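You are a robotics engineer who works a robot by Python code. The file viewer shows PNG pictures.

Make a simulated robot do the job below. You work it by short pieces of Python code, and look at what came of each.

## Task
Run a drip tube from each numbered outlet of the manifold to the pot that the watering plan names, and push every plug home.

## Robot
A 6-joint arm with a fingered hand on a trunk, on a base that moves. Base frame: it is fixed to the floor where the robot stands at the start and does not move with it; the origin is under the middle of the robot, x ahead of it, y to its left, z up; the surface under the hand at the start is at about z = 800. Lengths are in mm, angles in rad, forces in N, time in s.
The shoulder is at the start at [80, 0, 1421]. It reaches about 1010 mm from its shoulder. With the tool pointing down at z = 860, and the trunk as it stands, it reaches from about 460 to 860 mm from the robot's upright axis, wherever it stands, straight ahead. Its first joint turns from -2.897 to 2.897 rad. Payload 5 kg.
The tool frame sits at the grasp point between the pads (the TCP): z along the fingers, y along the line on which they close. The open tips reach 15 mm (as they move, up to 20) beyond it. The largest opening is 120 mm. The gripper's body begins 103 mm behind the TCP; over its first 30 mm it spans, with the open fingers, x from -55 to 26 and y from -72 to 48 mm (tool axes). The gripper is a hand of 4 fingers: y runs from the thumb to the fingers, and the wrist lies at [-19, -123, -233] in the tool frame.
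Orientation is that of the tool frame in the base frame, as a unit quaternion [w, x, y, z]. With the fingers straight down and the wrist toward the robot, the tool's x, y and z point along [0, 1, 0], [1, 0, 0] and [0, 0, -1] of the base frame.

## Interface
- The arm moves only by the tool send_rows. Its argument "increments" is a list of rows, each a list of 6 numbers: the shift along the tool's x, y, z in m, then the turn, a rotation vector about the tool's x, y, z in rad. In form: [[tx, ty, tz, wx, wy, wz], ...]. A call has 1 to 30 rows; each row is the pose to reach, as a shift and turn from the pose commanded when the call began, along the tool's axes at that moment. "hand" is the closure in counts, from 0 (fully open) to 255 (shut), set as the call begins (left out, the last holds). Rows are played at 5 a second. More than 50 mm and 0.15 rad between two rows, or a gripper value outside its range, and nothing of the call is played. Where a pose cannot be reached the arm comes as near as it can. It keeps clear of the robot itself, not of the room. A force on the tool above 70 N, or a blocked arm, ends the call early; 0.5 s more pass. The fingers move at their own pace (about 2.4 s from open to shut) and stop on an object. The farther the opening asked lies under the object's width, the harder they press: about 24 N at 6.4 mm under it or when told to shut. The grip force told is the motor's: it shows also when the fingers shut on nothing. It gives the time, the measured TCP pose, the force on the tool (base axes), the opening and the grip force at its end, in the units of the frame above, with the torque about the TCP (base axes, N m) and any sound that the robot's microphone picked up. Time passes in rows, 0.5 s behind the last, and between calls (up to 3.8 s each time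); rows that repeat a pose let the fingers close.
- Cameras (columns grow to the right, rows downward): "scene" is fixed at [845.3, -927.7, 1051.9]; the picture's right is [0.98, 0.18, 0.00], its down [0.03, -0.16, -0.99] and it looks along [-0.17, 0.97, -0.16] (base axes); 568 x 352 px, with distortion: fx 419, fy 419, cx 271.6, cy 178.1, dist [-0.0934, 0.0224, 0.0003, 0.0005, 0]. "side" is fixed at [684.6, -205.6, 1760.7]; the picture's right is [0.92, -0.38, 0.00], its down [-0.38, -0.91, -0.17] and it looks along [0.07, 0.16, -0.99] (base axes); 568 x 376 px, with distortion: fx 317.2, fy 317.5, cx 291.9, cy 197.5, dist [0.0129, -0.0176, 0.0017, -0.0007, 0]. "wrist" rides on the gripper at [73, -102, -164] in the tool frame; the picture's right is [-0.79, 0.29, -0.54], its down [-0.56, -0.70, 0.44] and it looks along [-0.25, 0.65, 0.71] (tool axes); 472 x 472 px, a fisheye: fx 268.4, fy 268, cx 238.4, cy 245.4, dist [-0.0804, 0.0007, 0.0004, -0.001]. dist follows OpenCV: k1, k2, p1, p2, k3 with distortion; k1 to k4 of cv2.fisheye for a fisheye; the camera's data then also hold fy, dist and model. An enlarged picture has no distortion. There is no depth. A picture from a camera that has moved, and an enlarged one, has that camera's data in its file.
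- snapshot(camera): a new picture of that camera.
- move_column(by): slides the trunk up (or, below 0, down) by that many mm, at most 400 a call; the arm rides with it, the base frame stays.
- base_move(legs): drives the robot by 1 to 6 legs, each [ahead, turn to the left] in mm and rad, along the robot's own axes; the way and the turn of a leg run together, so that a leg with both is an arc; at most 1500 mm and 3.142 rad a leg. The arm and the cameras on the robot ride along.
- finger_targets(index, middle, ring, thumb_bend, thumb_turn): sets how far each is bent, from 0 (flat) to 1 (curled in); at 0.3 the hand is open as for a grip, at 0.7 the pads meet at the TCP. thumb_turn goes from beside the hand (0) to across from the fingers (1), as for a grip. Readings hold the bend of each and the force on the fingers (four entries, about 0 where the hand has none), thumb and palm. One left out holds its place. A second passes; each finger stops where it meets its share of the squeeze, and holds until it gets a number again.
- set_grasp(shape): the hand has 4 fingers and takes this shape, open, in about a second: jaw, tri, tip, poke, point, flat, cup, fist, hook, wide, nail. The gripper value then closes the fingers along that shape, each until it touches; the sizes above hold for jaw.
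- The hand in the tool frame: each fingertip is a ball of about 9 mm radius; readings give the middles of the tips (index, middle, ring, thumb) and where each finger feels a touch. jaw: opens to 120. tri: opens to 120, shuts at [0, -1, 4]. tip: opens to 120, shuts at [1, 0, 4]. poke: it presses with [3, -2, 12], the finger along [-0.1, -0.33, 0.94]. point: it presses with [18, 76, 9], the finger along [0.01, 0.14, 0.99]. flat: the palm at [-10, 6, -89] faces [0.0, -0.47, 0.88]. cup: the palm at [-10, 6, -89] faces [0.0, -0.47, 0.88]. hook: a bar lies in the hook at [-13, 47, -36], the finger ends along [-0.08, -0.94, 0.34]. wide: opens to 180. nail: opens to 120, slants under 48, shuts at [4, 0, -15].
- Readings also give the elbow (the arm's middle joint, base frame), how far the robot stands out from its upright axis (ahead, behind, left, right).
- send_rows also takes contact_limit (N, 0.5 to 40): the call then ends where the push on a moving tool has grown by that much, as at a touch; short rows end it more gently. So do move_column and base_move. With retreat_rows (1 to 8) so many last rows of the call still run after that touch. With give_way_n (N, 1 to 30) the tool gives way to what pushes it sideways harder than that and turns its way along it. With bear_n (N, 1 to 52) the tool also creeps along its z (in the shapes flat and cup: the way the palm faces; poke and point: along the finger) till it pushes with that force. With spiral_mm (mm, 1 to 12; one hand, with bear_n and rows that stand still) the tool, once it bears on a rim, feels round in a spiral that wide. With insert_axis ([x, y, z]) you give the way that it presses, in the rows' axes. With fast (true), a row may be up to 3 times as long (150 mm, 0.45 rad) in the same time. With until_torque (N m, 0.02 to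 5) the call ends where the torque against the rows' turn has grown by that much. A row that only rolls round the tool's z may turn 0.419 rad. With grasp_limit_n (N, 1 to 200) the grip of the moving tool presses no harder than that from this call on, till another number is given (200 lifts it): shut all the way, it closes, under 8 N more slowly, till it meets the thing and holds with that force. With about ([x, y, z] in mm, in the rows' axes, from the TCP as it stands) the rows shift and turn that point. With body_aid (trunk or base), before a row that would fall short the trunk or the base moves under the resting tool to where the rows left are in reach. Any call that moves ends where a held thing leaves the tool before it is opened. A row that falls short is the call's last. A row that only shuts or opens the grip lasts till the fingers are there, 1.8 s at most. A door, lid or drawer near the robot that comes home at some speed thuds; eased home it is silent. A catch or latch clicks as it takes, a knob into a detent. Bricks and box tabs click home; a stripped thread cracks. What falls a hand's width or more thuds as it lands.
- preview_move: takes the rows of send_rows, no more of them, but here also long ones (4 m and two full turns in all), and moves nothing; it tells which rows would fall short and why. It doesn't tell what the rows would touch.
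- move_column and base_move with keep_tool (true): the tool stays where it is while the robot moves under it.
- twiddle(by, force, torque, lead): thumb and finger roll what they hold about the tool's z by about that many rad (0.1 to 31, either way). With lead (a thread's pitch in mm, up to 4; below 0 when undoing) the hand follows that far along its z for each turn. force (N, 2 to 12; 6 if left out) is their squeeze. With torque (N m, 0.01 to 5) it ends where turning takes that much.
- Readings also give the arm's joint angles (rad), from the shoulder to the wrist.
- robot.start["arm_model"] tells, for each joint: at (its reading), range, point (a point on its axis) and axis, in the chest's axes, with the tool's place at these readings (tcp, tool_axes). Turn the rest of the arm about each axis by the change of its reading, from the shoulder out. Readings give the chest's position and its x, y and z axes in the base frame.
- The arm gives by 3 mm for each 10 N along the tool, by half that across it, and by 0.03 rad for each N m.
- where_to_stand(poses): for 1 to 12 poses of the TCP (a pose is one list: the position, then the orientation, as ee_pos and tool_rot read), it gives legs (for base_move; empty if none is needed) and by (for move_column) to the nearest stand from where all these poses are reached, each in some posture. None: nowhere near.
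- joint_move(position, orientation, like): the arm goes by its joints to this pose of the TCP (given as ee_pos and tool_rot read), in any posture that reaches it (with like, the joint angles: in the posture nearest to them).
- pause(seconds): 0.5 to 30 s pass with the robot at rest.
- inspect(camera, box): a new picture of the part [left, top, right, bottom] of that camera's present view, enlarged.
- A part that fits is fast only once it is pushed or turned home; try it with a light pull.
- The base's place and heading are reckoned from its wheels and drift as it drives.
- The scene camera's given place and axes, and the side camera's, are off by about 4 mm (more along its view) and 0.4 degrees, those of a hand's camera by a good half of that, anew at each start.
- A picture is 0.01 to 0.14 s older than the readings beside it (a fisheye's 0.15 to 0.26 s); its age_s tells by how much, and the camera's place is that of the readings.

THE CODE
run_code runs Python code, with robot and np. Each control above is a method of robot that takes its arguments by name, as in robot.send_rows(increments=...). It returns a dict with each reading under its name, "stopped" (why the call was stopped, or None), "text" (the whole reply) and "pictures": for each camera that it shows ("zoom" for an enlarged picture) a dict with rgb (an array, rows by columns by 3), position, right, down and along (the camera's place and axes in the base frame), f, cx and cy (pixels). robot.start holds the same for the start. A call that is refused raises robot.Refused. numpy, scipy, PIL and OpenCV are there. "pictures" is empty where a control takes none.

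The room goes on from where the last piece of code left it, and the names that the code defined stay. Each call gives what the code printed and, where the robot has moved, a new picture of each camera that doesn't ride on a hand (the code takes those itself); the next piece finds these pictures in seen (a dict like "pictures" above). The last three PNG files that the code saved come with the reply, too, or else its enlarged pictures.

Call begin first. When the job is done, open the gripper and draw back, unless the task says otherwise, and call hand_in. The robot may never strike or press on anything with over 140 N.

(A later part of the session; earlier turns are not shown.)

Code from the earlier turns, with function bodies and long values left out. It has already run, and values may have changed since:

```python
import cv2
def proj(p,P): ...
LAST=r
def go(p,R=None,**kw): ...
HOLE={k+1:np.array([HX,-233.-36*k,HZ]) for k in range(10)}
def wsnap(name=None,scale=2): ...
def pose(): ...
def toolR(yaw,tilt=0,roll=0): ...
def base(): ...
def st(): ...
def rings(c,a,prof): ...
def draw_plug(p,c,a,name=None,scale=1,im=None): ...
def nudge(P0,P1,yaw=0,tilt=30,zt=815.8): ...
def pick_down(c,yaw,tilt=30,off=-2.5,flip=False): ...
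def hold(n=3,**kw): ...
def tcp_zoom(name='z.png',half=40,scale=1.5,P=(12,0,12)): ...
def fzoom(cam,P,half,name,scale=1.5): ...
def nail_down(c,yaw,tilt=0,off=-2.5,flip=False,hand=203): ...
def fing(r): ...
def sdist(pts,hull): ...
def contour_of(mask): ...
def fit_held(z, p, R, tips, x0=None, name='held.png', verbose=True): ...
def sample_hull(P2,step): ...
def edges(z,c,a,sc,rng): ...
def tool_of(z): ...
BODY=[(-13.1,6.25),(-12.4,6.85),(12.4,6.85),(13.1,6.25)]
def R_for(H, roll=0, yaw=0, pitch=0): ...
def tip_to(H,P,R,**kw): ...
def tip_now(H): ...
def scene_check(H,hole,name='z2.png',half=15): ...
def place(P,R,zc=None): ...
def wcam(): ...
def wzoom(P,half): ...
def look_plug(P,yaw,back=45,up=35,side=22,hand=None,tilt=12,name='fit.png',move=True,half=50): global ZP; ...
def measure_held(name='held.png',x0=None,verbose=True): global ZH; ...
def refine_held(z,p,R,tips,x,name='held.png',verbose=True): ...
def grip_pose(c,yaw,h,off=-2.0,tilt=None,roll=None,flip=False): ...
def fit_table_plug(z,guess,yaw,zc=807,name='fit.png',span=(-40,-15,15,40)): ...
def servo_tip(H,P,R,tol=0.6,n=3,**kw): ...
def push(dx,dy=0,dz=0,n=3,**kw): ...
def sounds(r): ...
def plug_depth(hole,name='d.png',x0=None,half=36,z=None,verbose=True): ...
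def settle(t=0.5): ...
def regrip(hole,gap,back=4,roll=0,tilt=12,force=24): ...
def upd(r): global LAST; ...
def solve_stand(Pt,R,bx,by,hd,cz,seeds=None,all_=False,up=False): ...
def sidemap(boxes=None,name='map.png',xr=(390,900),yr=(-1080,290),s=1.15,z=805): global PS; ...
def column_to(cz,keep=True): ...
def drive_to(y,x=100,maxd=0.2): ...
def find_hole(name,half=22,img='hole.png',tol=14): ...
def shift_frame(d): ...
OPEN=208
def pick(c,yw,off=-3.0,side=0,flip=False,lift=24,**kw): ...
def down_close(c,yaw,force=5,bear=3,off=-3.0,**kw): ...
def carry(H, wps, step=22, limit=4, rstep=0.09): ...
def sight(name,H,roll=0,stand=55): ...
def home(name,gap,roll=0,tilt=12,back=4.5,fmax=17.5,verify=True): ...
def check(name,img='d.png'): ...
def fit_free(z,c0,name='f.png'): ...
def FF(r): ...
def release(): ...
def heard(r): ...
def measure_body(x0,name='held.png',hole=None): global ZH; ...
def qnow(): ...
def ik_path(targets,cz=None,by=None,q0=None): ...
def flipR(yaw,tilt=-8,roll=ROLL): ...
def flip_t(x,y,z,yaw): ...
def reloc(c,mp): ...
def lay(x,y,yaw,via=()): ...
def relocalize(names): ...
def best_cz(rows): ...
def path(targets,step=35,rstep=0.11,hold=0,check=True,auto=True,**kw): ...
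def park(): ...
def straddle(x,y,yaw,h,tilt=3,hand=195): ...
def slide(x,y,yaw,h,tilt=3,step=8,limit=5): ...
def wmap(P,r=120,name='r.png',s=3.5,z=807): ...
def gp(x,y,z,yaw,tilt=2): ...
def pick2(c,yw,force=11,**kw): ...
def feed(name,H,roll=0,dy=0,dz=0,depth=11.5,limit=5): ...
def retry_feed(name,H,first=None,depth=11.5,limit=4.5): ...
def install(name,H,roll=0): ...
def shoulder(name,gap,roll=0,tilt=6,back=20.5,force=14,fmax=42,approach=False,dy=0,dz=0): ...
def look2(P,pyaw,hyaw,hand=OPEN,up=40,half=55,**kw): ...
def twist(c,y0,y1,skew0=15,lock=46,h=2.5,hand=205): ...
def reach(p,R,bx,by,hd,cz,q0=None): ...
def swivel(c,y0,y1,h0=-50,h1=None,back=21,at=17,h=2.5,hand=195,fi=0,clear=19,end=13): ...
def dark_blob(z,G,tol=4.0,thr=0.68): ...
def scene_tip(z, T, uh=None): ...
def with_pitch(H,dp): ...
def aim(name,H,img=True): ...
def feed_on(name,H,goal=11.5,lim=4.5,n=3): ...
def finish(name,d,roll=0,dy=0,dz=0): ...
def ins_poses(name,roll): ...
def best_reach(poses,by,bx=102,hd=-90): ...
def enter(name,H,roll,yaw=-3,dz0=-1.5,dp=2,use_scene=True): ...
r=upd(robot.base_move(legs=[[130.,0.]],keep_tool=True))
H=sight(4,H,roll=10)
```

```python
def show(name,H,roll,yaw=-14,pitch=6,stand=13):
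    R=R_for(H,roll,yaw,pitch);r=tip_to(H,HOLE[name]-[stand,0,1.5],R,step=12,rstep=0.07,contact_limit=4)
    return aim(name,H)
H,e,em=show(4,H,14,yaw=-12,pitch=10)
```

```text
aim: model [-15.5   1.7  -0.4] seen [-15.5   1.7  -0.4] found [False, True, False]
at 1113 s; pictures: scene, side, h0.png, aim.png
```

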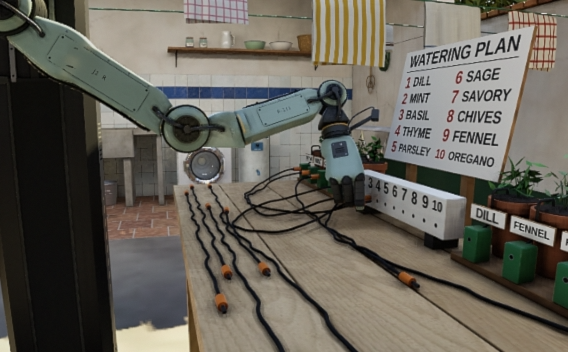

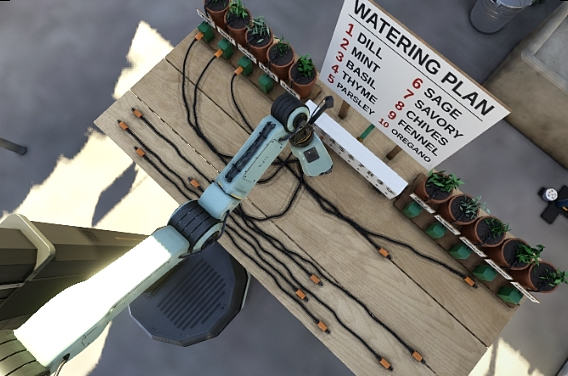

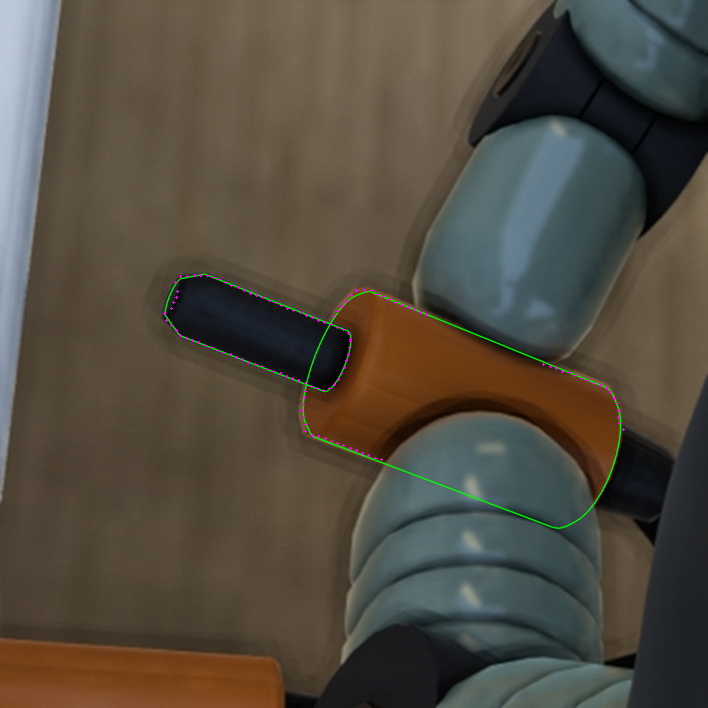

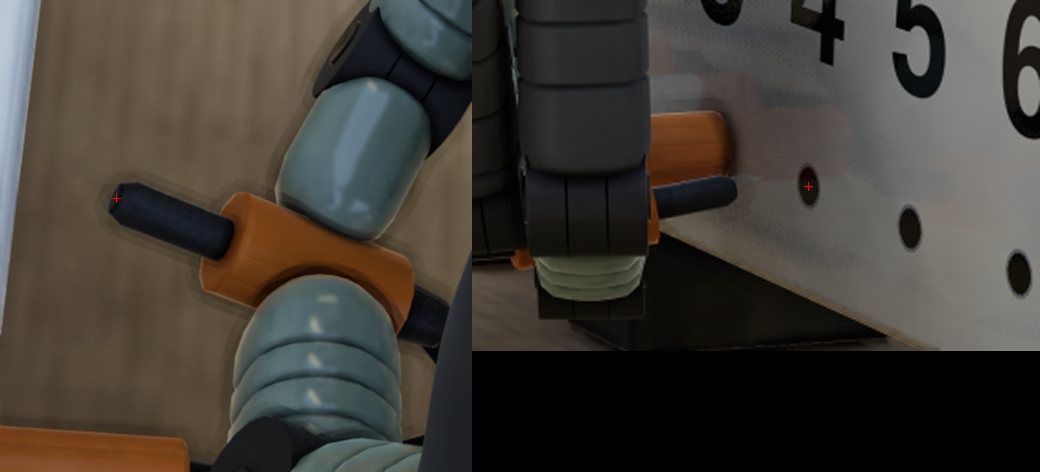

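```python
def scene_tip(z,T,uh=None):
    im=cv2.GaussianBlur(z['rgb'].astype(np.float32),(0,0),0.8)
    sc=((T-z['position'])@z['along'])/z['f'];u0,v0=proj(z,T)[0];k=1/sc
    x0,x1,y0,y1=int(u0-9*k),int(u0+4.5*k),int(v0-8*k),int(v0+8*k)
    if uh is not None: x1=min(x1,int(uh[0]-2.3*k))
    w=im[y0:y1,x0:x1]
    m=((w.max(axis=2)<66)&(w[...,2]>=w[...,0]-2)).astype(np.uint8);m=cv2.morphologyEx(cv2.morphologyEx(m,cv2.MORPH_CLOSE,np.ones((3,3))),cv2.MORPH_OPEN,np.ones((3,3)))
    cols=[i for i in range(m.shape[1]) if m[:,i].sum()>2.5*k]
    if not cols: return None
    e=max(cols);vs=[]
    for i in range(int(e-2.8*k),int(e-0.8*k)+1):
        ys=np.nonzero(m[:,i])[0]
        if len(ys) and (ys.max()-ys.min())<7.2*k: vs.append((ys.max()+ys.min())/2)
    if not vs: return None
    return np.array([x0+e-0.6*k,y0+np.median(vs)])
H,e,em=aim(4,H)
```

```text
aim: model [-15.4   1.7  -0.6] seen [-15.4   1.7  -0.4] found [False, True, True]
at 1114 s; pictures: scene, side, h0.png, aim.png
```

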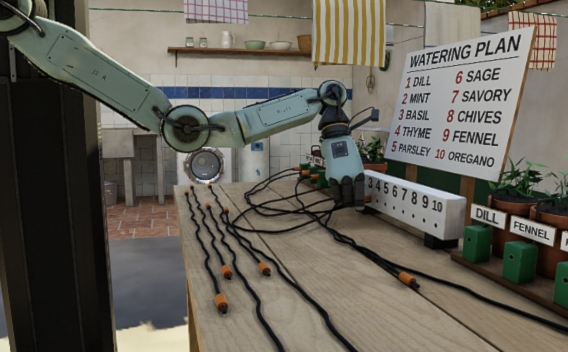

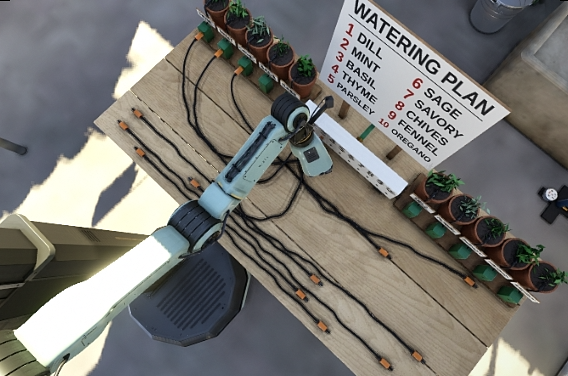

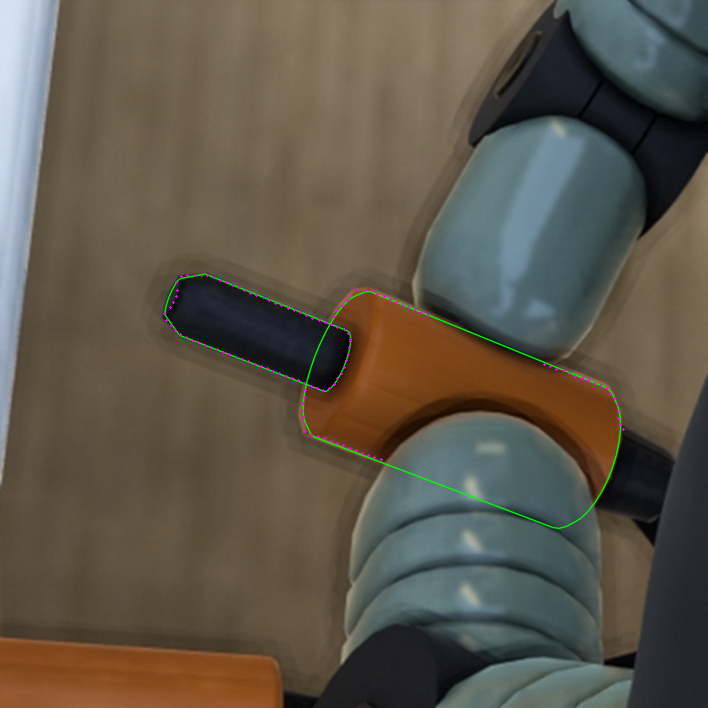

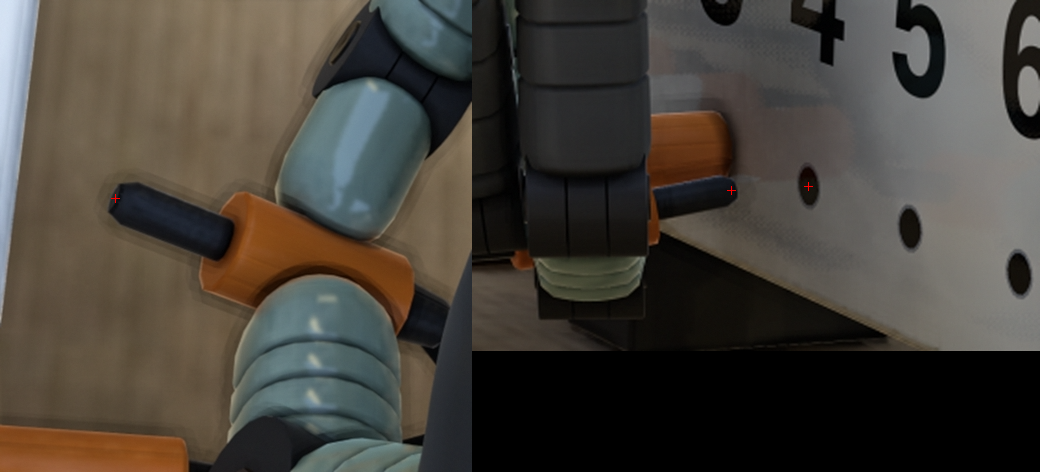

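```python
def enter(name,H,roll,bias=np.zeros(3),yaw=0,pitch=0,lim=3.5):
    G=HOLE[name];R=R_for(H,roll,yaw,pitch)
    r=tip_to(H,G-[14,0,0]-bias,R,step=8,rstep=0.06,contact_limit=4);settle(0.5)
    H2=measure_held('h0.png',x0=H['x']);em=tip_now(H2)-G;e=em+bias
    # the commanded pose is as good as the reading: correct only by the plug's own shift and half the reading's error
    sh=tip_now(H2)-tip_now(H);er=tip_now(H)-G+bias;cor=-(sh+0.4*er)
    print('  before: tip',e,'shift',sh,'cor',cor)
    r=push(-e[0]-4,cor[1],cor[2],n=3,contact_limit=4)
    r=push(14,n=12,contact_limit=lim);F=FF(settle(0.5))
    H=measure_held('h0.png',x0=H2['x'],verbose=False);d=tip_now(H)-G
    print('  entered: depth',d,'F',F,'stopped' if r['stopped'] else '','c',H['c'],'ang',H['x'][3:])
    return H,d[0]
H,d=enter(4,H,22,bias=(e-em)*[0,1,1],yaw=4,pitch=2)
```

```text
t 1116.1 held c [  5.1  -2.7 -10. ] yaw -8.9 pitch -3.2 tip [33.7 -7.2 -8.4] n 54 71 err 0.08 tips [6.2, 10.3, -14.3] [2.4, -15.3, -16.5]
  before: tip [-13.1  -2.3   0.5] shift [ 0.2 -0.5  0.1] cor [ 5.1  1.2 -0.2]
pin not seen
  entered: depth [ 5.9  0.3 -7. ] F [-1.8 -0.  -0.4] stopped c [  5.5  -3.2 -10.6] ang [ -2.1 -14.2]
at 1121 s; pictures: scene, side, h0.png
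```

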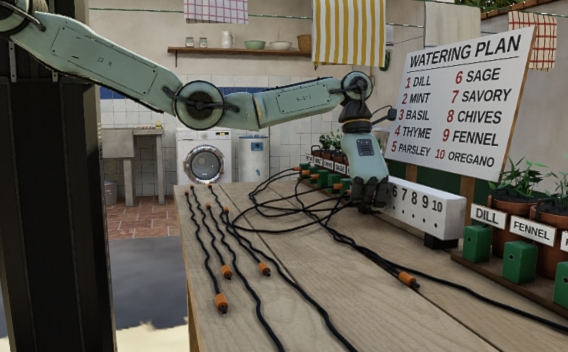

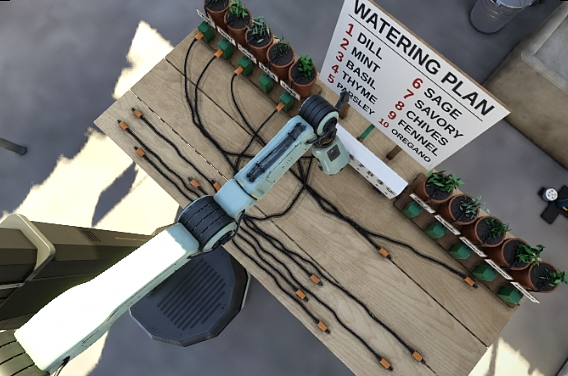

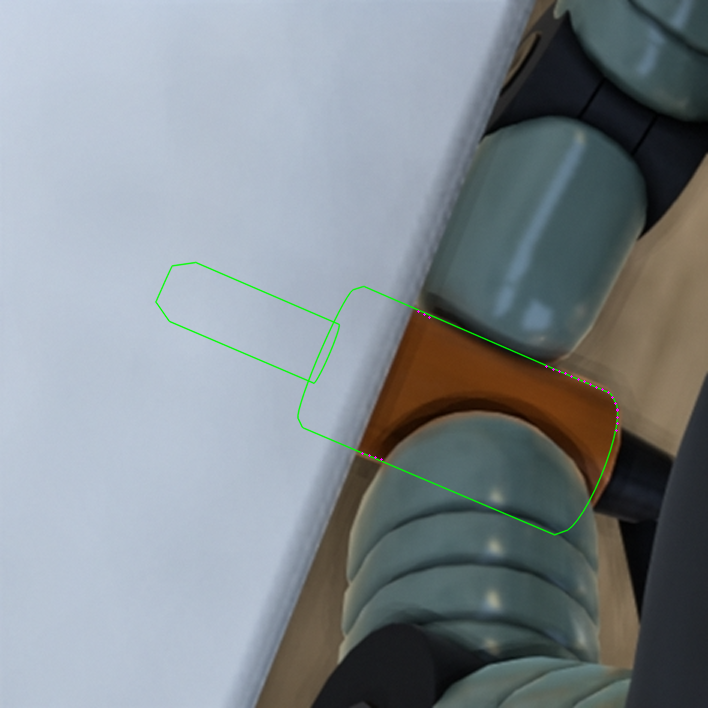

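```python
def rear_slip(H):
    # how far the plug has slid back in the fingers, from its rear edge alone
    p,R=pose();z=wzoom(p+R@np.array([16,-2,-11.]),42);p,R=tool_of(z)
    hsv=cv2.cvtColor(z['rgb'],cv2.COLOR_RGB2HSV).astype(int)
    m=cv2.morphologyEx(((hsv[...,0]>=5)&(hsv[...,0]<=20)&(hsv[...,1]>150)&(hsv[...,2]>45)).astype(np.uint8),cv2.MORPH_OPEN,np.ones((3,3)))
    c,a=p+R@H['c'],R@H['a']
    roi=np.zeros(m.shape,np.uint8);cv2.fillConvexPoly(roi,cv2.convexHull(proj(z,rings(c,a,[(-28,9),(10,9)])).astype(np.int32)),1)
    ys,xs=np.nonzero(m*roi);u0=proj(z,c)[0];u1=proj(z,c-a*10)[0];dr=(u1-u0)/np.linalg.norm(u1-u0)
    obs=np.percentile(np.stack([xs,ys],1)@dr,99.7);mod=(proj(z,rings(c,a,BODY))@dr).max()
    draw_plug(z,c,a,'h0.png',1.5)
    return (obs-mod)/np.linalg.norm(u1-u0)*10
Hg=dict(H);x=np.array([5.1,-2.7,-10.,-8.9,-3.2]);y_,pt=np.radians(x[3:5]);a=np.array([np.cos(y_)*np.cos(pt),np.sin(y_)*np.cos(pt),-np.sin(pt)])
Hg.update(x=x,c=x[:3],a=a,tip=x[:3]+29*a)
def depth_now(name,H):
    s=rear_slip(H);d=tip_now(H)-HOLE[name];print('  depth by pose',d,'slip %.1f'%s,'F',FF(LAST));return d[0]-max(s,0)
d=depth_now(4,Hg)
r=push(4,n=6,contact_limit=3.5);settle(0.5);d=depth_now(4,Hg)
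```

```text
depth by pose [ 5.9  1.2 -1.4] slip 0.2 F [-1.8 -0.  -0.4]
  depth by pose [ 6.5  0.4 -0.9] slip -0.2 F [ 0.8 -0.2 -0.5]
at 1123 s; pictures: scene, side, h0.png
```

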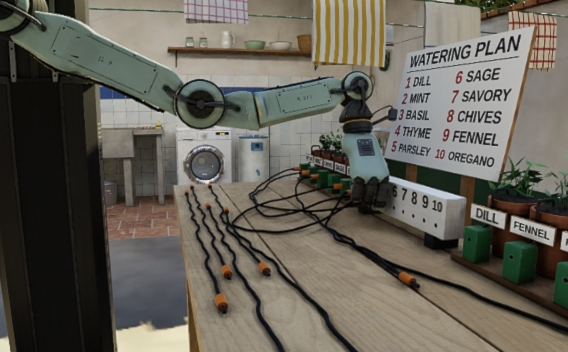

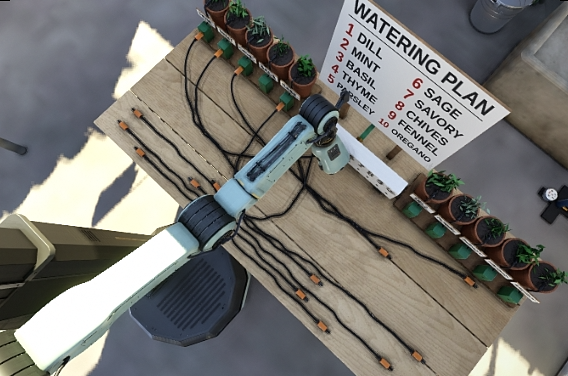

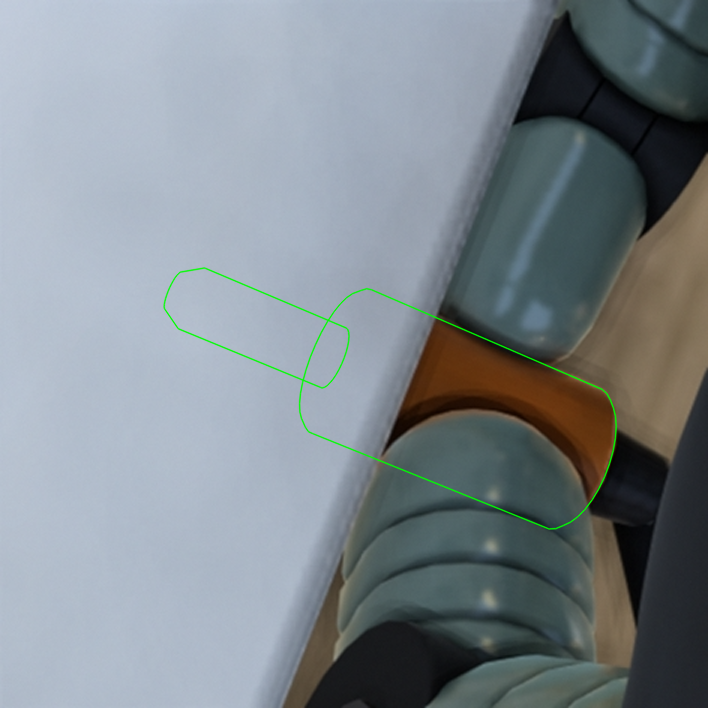

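```python
finish(4,7.3,24,dy=0.3,dz=-0.5)
```

```text
regrip open 2.2 at [ 0.3  0.6 -0.4] F [-0.7 -0.1  0.2]
   ff [9.6, 0.0, 0.1, 0.0, 8.0, 0.1] [4.5, 10.2, -14.2] [2.2, -11.6, -17.4] [[4.6, 3.6, -13.7], None, None, [4.6, -3.7, -14.8]] F [-11.5   0.4   0.1]
  >> heard: snap
  push 2.3:3 2.1:4 3.5:7 4.8:10 5.5:11 6.9:14 11.0:11* 10.8:12 11.7:18 lat [0.5 0.8] snap True
gap -0.1 [ 0.4 -0.7 -0.4  0.6]
DONE ['1', 'MINT', 'THYME', 2, 'CHIVES', 'BASIL', 3, 4]
at 1143 s; pictures: scene, side, d.png
```

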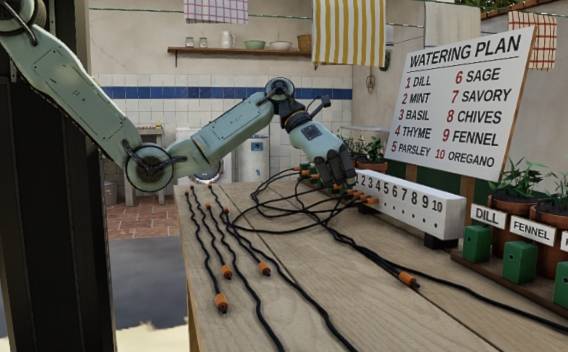

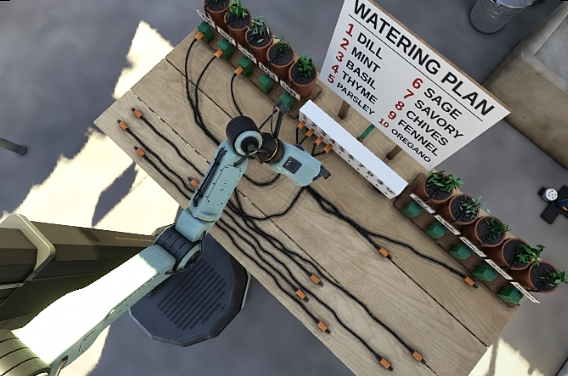

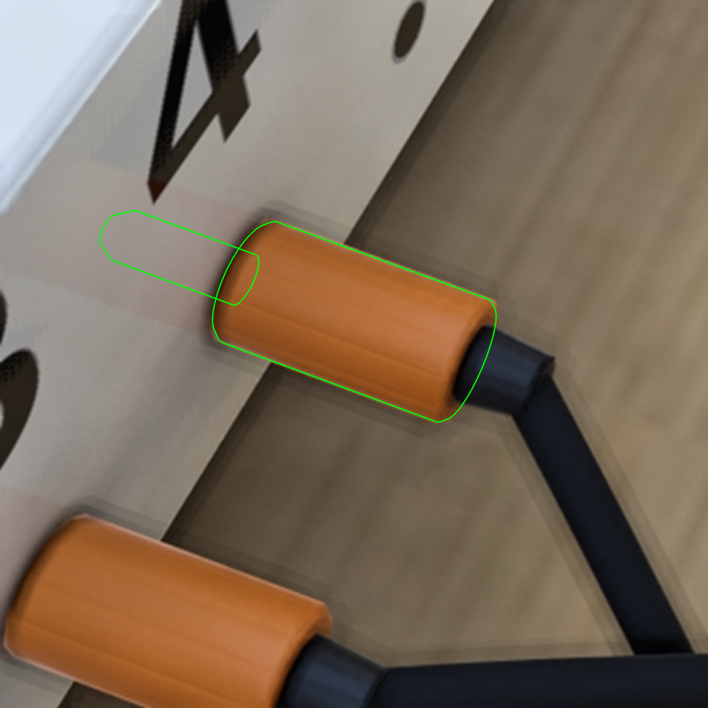

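```python
park();drive_to(-450);M=sidemap()
path([(np.array([600,-750,900.]),toolR(25,15)),(HOLE[10]+[-85,0,35],toolR(0,25))],step=45,rstep=0.13);settle(0.7)
relocalize([10,8,6]);print(base())
go(HOLE['DILL']+[-85,0,35],toolR(0,25));settle(0.7)
for n in ('DILL','FENNEL'): find_hole(n,half=30)
wsnap('w.png')
```

```text
base [ 101.9 -451.1  -90.1]
[(833, -905, 94, 331), (727, -668, 92, 306), (572, -921, 92, 285), (533, -168, 81, 263), (532, -571, 93, 276), (530, 187, 91, 310), (496, -865, 90, 295), (494, -110, 94, 291), (472, 190, 91, 306), (473, -569, 91, 285), (451, -673, 88, 271), (448, 85, 90, 308)]
  hole 10 [2.9 6.  0. ] size 8.0 ray [0.36, -0.37, -0.86]
  hole 8 [2.8 5.9 0. ] size 9.4 ray [0.38, -0.09, -0.92]
6 hole not seen
  dth 0.00 deg base [  99.  -457.   -90.1]
(np.float64(98.96385938270731), np.float64(-456.96439714010523), np.float64(-90.11838371863894))
  hole DILL [-1.9 -1.7  0. ] size 7.1 ray [0.34, -0.4, -0.85]
  hole FENNEL [-1.7  0.1  0. ] size 6.7 ray [0.29, -0.63, -0.72]
at 1157 s; pictures: scene, side, map.png, hole.png, w.png
```

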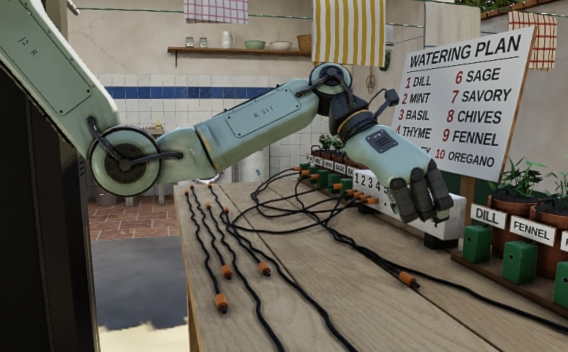

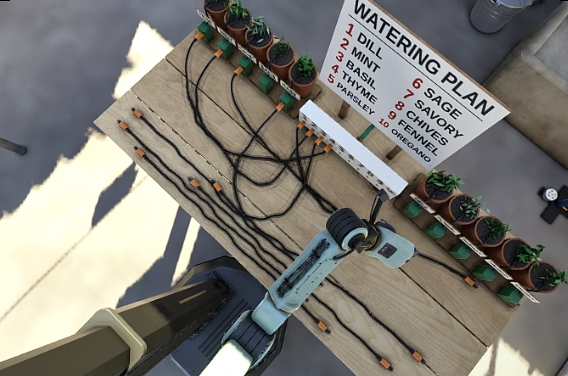

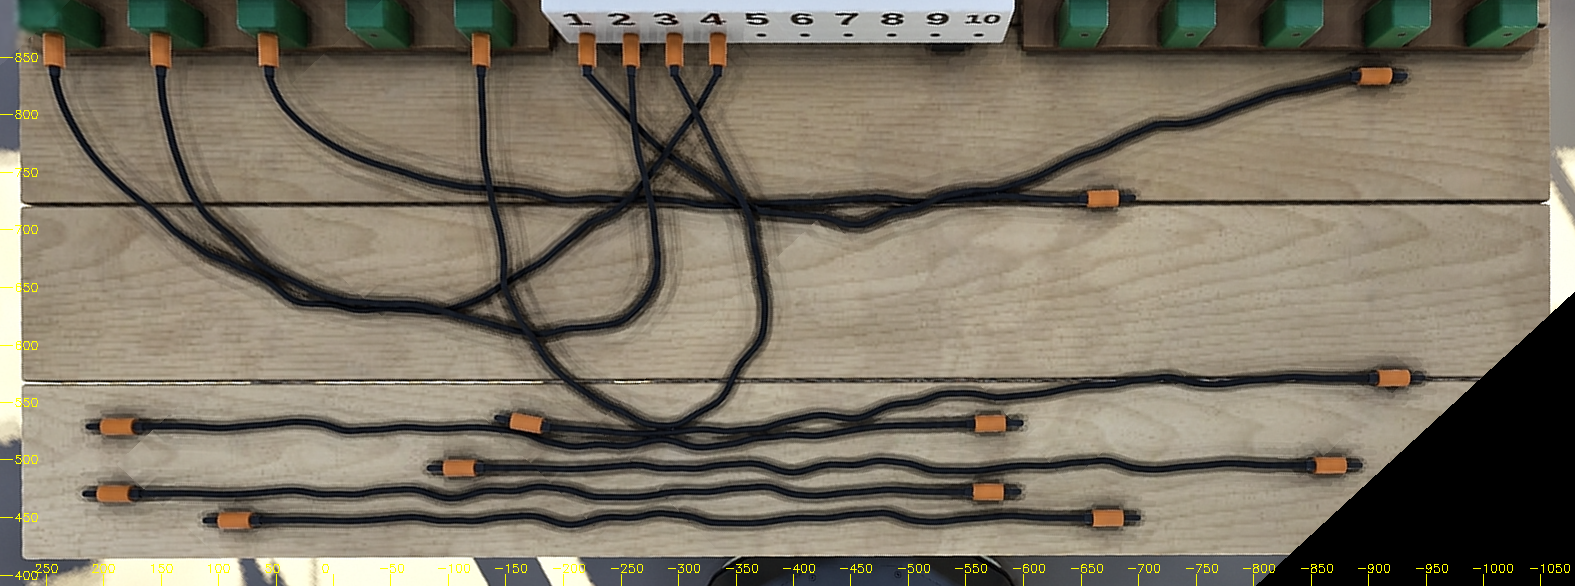

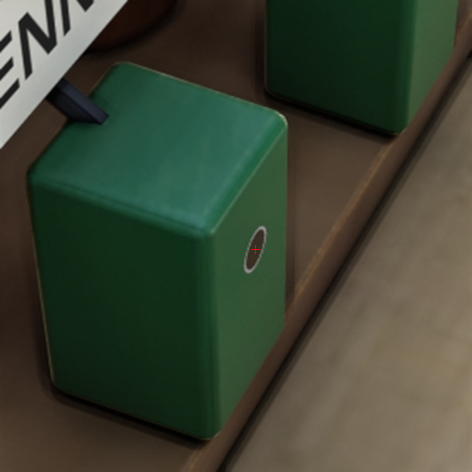

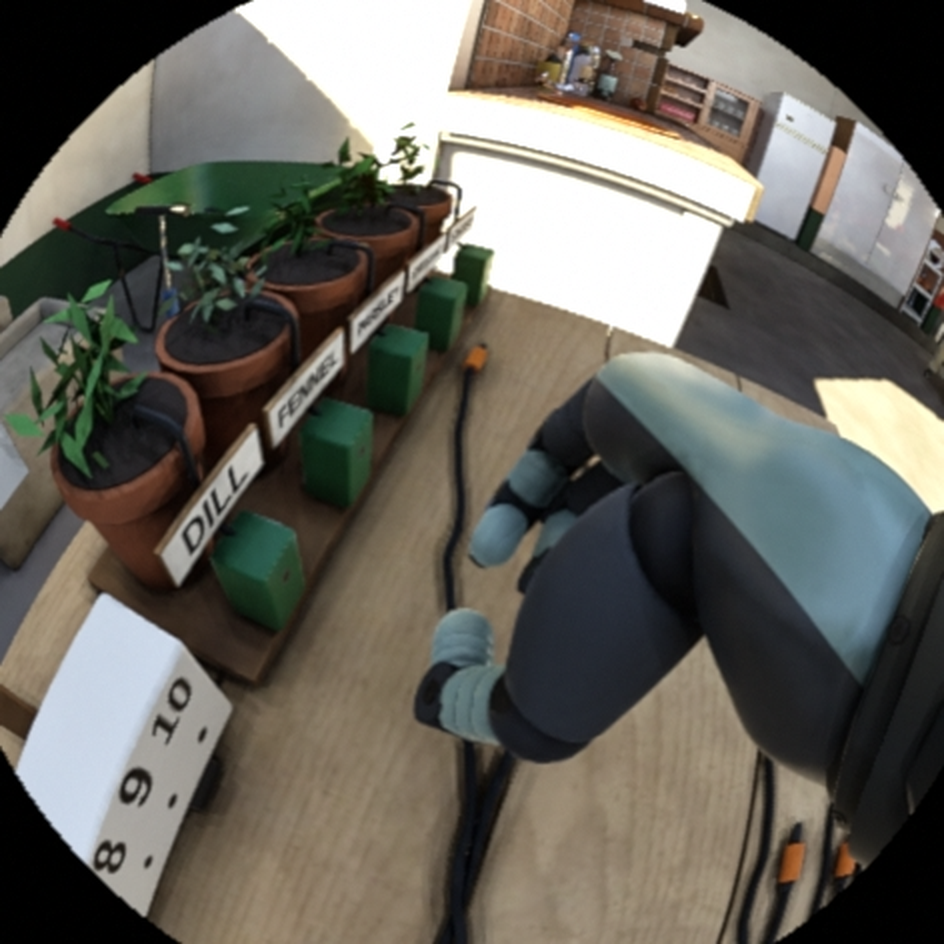

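```python
shift_frame(np.array([-1.8,-0.8,0]))
go([745,-830,870],toolR(15,15));wmap((800,-860),r=80,s=4,z=804)
go([720,-840,900],toolR(60,5));r=upd(robot.set_grasp(shape='point'));print(r['fingertips']);
```

```text
[[18.0, 80.6, -2.3], [-12.7, -9.5, -61.2], [-33.1, -13.2, -67.9], [22.4, 39.2, -31.7]]
at 1163 s; pictures: scene, side, r.png
```

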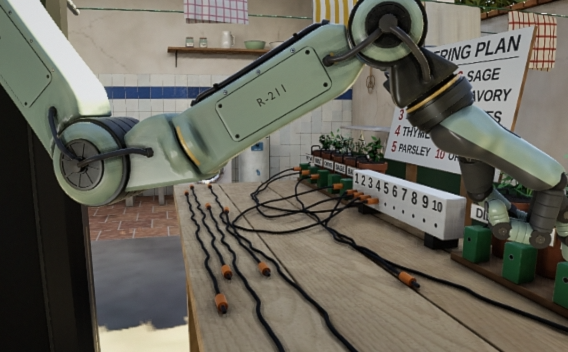

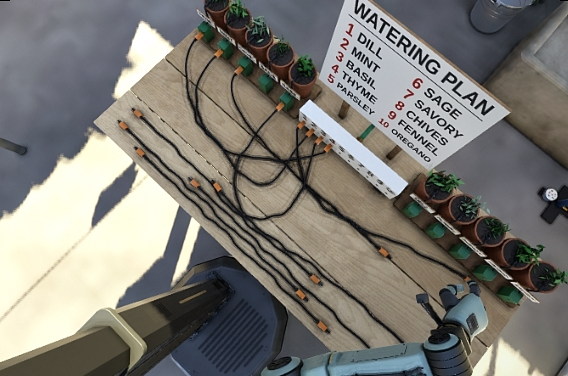

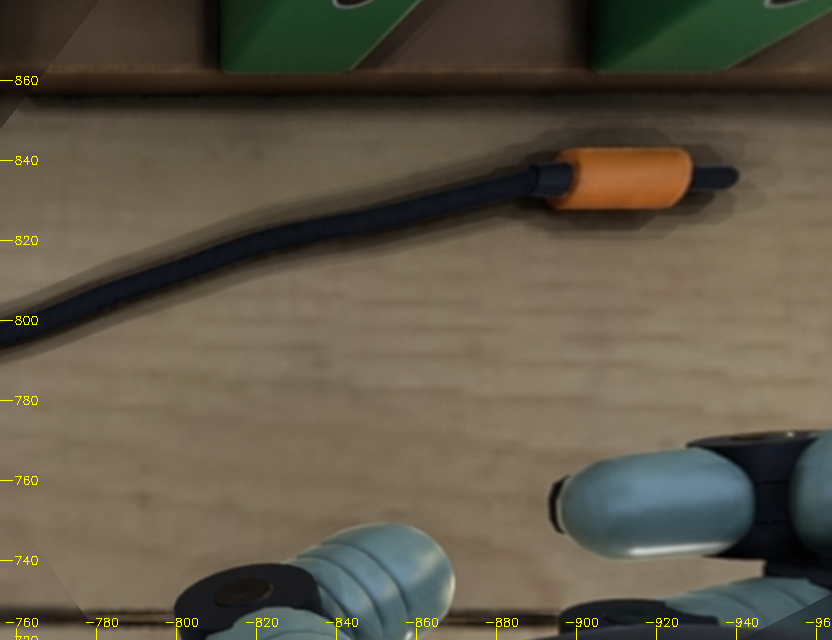

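```python
def rake(P0,P1,yaw=90,h=0.5,via=()):
    F=np.array(LAST['fingertips'][0],float);R=toolR(yaw,0)
    at=lambda P,z:np.array([P[0],P[1],z])-R@F
    go(at(P0,880),R,step=30);go(at(P0,828),R,step=14,contact_limit=4)
    r=go(at(P0,803),R,step=1.5,contact_limit=2.0);zt=(pose()[0]+pose()[1]@np.array(LAST['fingertips'][0]))[2];print('  touched at',zt,r['stopped'] is not None,r.get('touch'))
    if zt>816: raise RuntimeError('stopped high')
    r=path([(at(P,zt+h),R) for P in list(via)+[P1]],step=6,contact_limit=6);print('  raked',FF(r),r['stopped'])
    settle(0.5);fzoom('side',[P1[0]+40,P1[1],805],60,'s1.png',1)
    d=np.array(P0[:2],float)-P1[:2];d*=5/np.linalg.norm(d);p,_=pose()
    go(p+[d[0],d[1],2],R,step=3);go(p+[d[0],d[1],70],R,step=20)
rake((838,-832),(690,-805))
settle(0.5);w=wsnap('w.png')
```

```text
touched at 807.5439020248335 True [[18.4, 74.8, 7.2], None, None, None]
  raked [ 1.3 -0.3  1.8] None
at 1181 s; pictures: scene, side, s1.png, w.png
```

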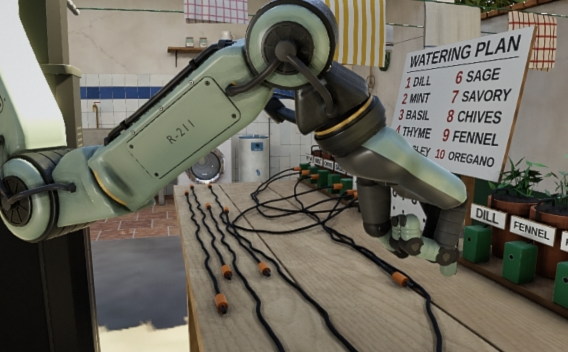

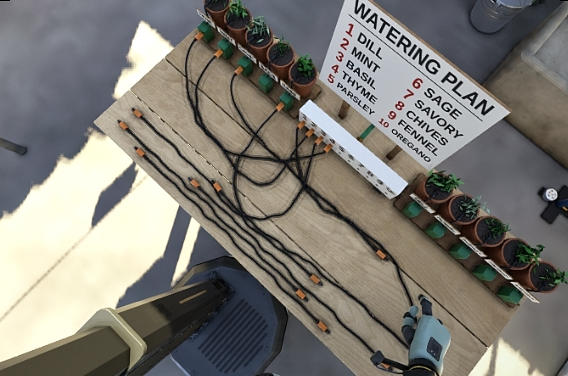

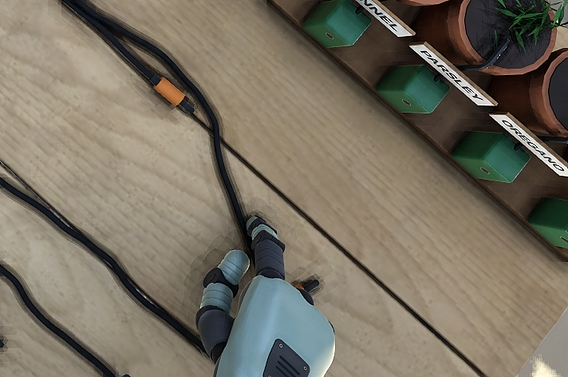

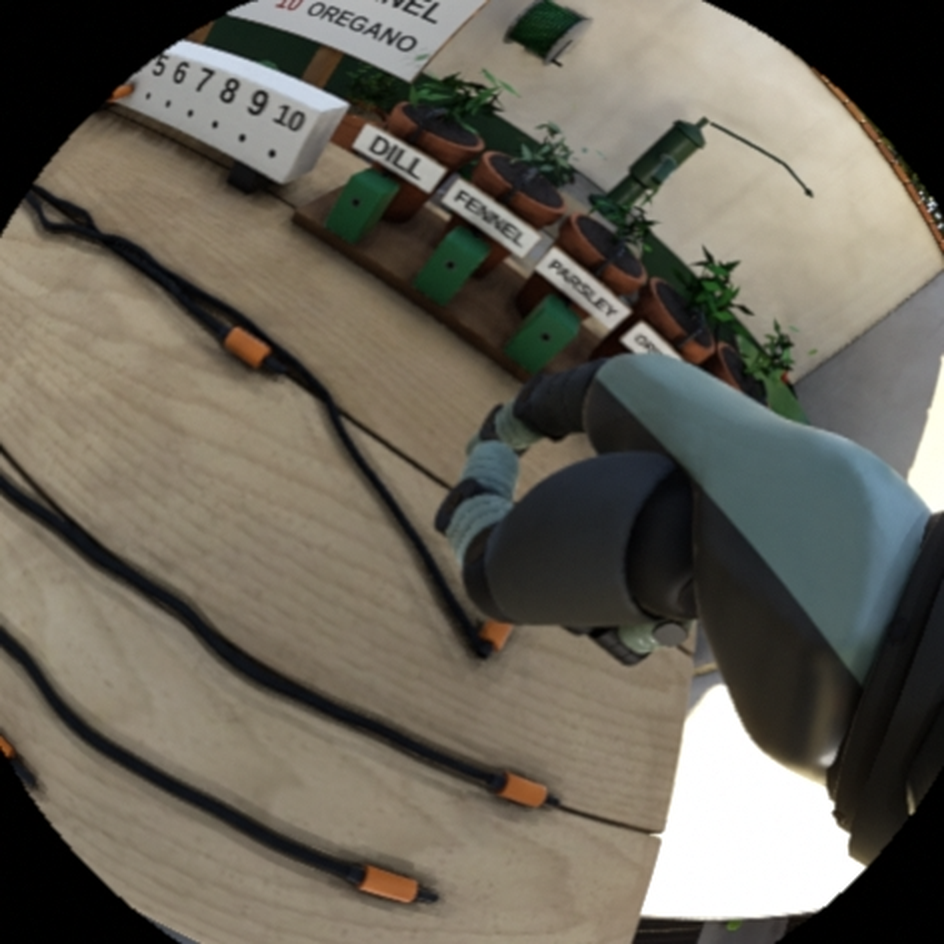

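```python
go([610,-830,910],toolR(45,8));r=upd(robot.set_grasp(shape='nail'));hold(8,hand=OPEN)
c,yw=look2((670,-875),-10,-5)
wmap(c,r=110,s=3)
```

```text
plug [ 655.3 -877.2  807. ] yaw -10.1 err 0.15
at 1190 s; pictures: scene, side, fit.png, r.png
```

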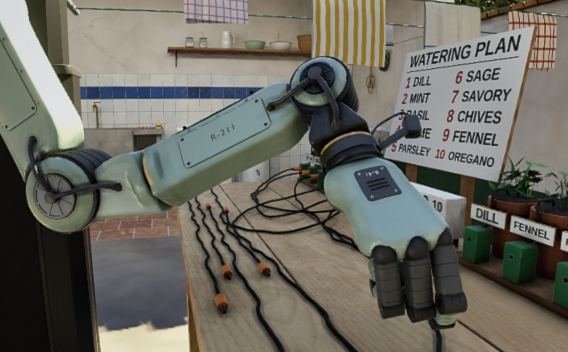

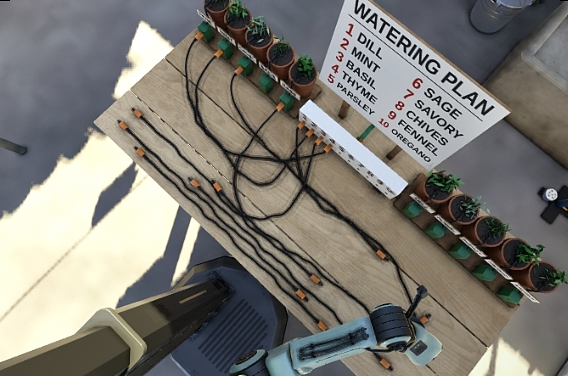

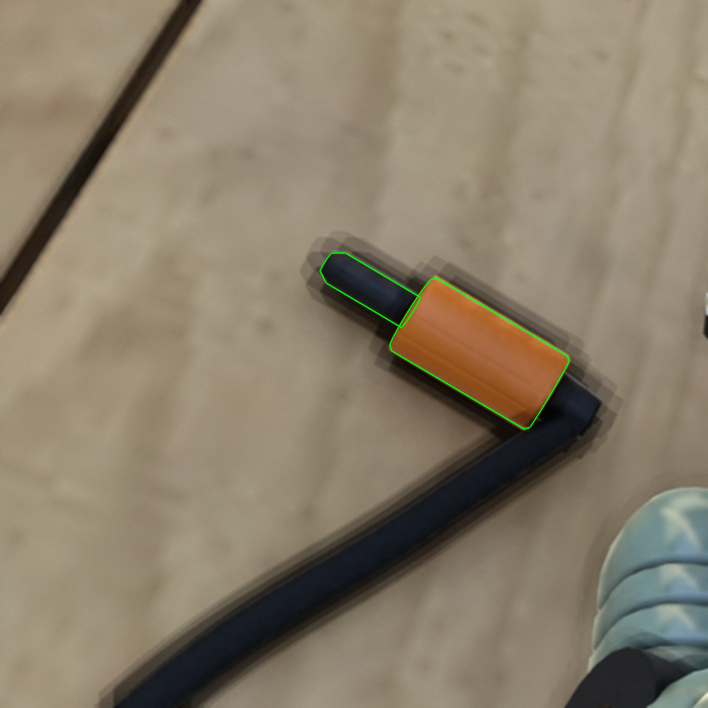

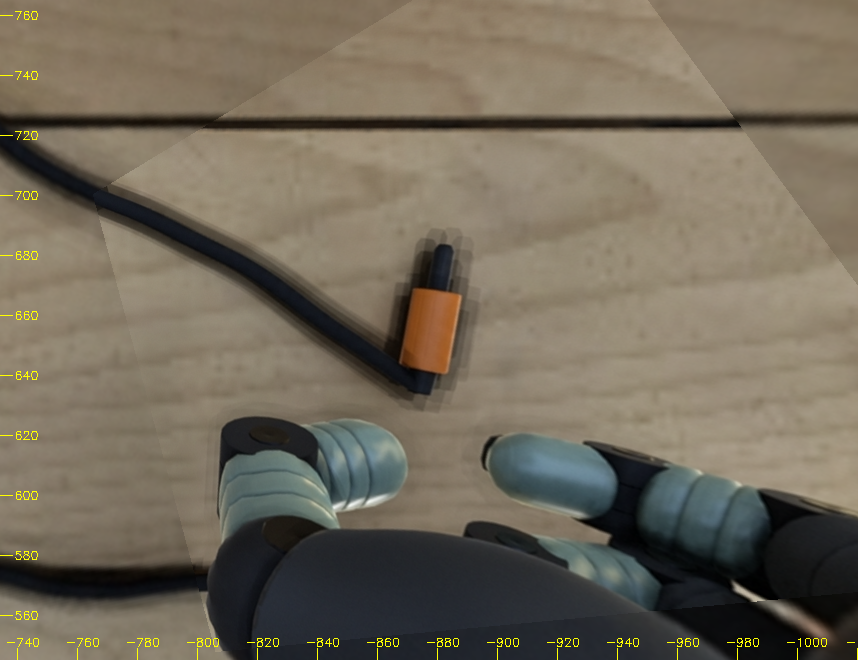

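```python
column_to(1340)
c1=swivel(c,yw,-52,h0=-30,h1=-45,back=21,at=11,h=2,fi=3,clear=20,end=15)
c,yw=look2(c1,-45,-30)
```

```text
down at [ 659.1 -880.1  812.8] False None
  swivelled [0.2 0.4 0.2] None
plug [ 649.4 -892.9  807. ] yaw -56.5 err 0.17
at 1202 s; pictures: scene, side, z1.png, fit.png
```

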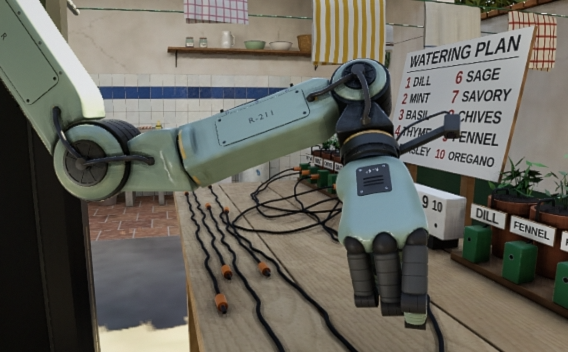

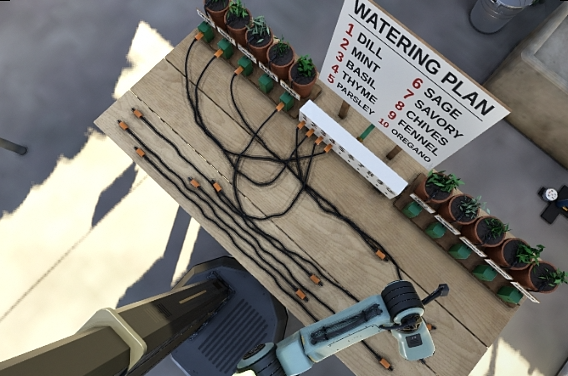

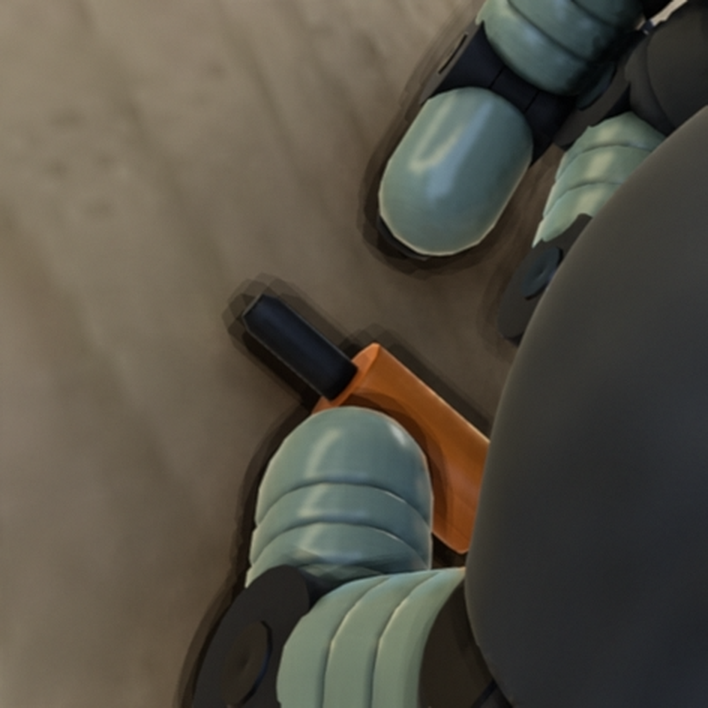

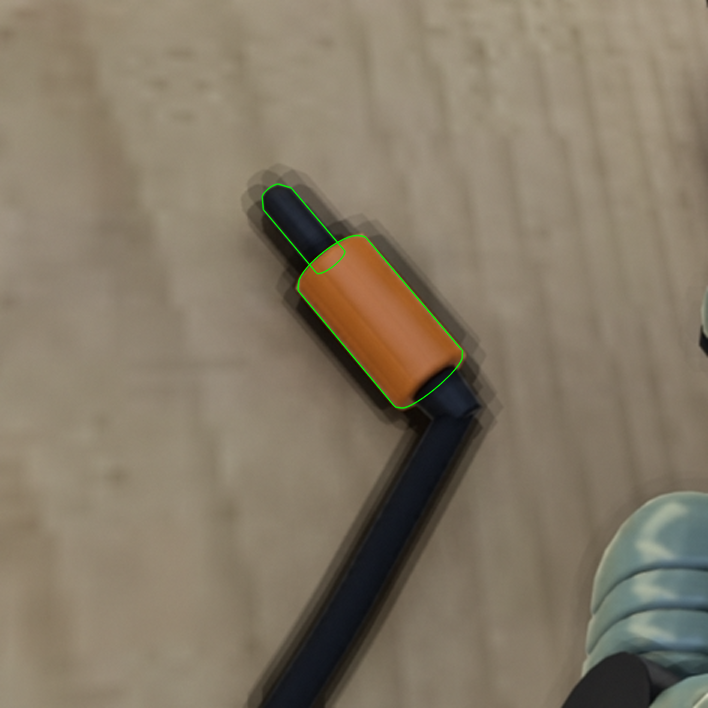

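```python
ps=[grip_pose(c,yw+5,24,-3),grip_pose(c,yw+5,-2,-3)]
m=best_reach(ps,base()[1],base()[0]);print(m)
column_to(m[1]);print(ik_path(ps))
H=pick2(c,yw+5)
```

```text
(0.24, 1350)
[0.23, 0.26]
  down: pinch height 809.2 [None, None, None, [-1.6, -17.1, -7.0]]
  ff [4.3, 0.0, 0.1, 0.1, 4.1, 0.1] tips [4.7, 10.6, -13.5] [3.3, -17.0, -15.7] touch [[5.3, 4.9, -13.4], None, None, [2.6, -9.4, -14.1]]
  opening 6.9
  t 1213.4 held c [  5.7  -2.  -10.6] yaw -2.0 pitch -8.1 tip [34.4 -3.1 -6.5] n 48 69 err 0.22 tips [6.0, 10.5, -14.1] [3.7, -15.8, -16.2]
  gf 10.8
at 1214 s; pictures: scene, side, h0.png
```

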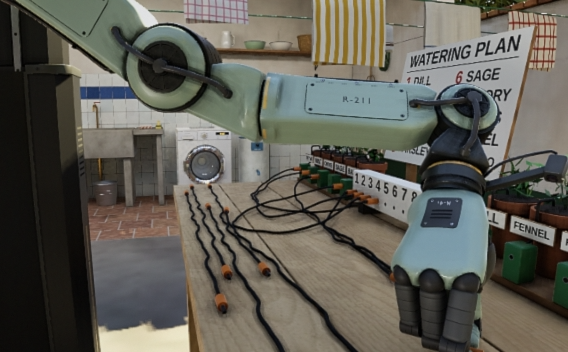

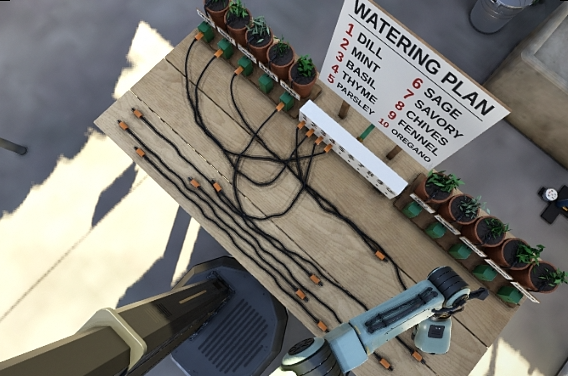

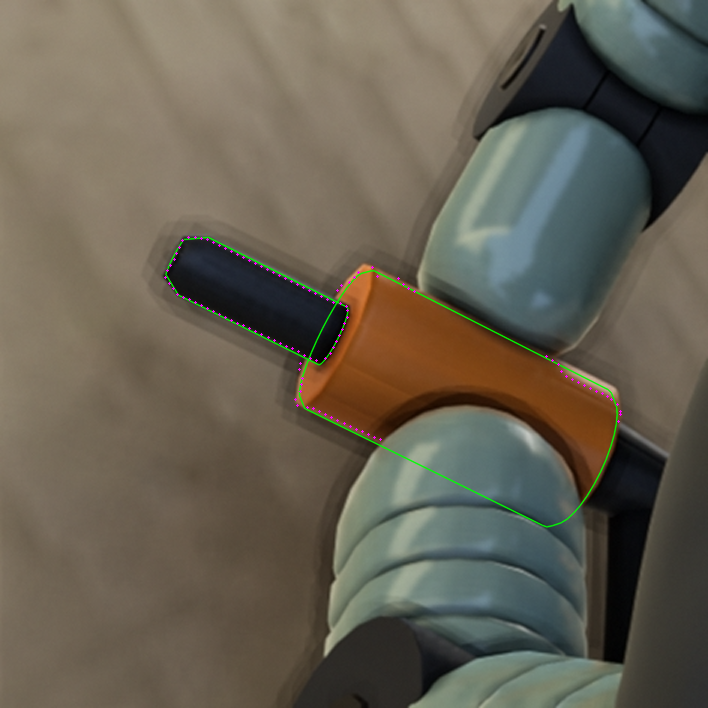

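```python
carry(H,[(715,-900,848,-40)],limit=None);column_to(1270)
carry(H,[(775,-890,860,-22),(785,-800,872,-8)],limit=None)
fzoom('scene',[720,-640,830],100,'s0.png',1)
H=measure_held('h0.png',x0=H['x'])
carry(H,[(785,-740,876,0)],limit=None);settle(0.5);fzoom('scene',[720,-620,830],100,'s1.png',1)
```

```text
>> out of reach, approached as far as the arm can: row 1
  trunk -> 1290
  t 1220.3 held c [  7.   -2.7 -11.9] yaw 7.4 pitch -20.1 tip [34.   0.8 -1.9] n 49 69 err 0.13 tips [6.0, 10.5, -14.1] [3.5, -16.0, -16.0]
at 1223 s; pictures: scene, side, s0.png, h0.png, s1.png
```

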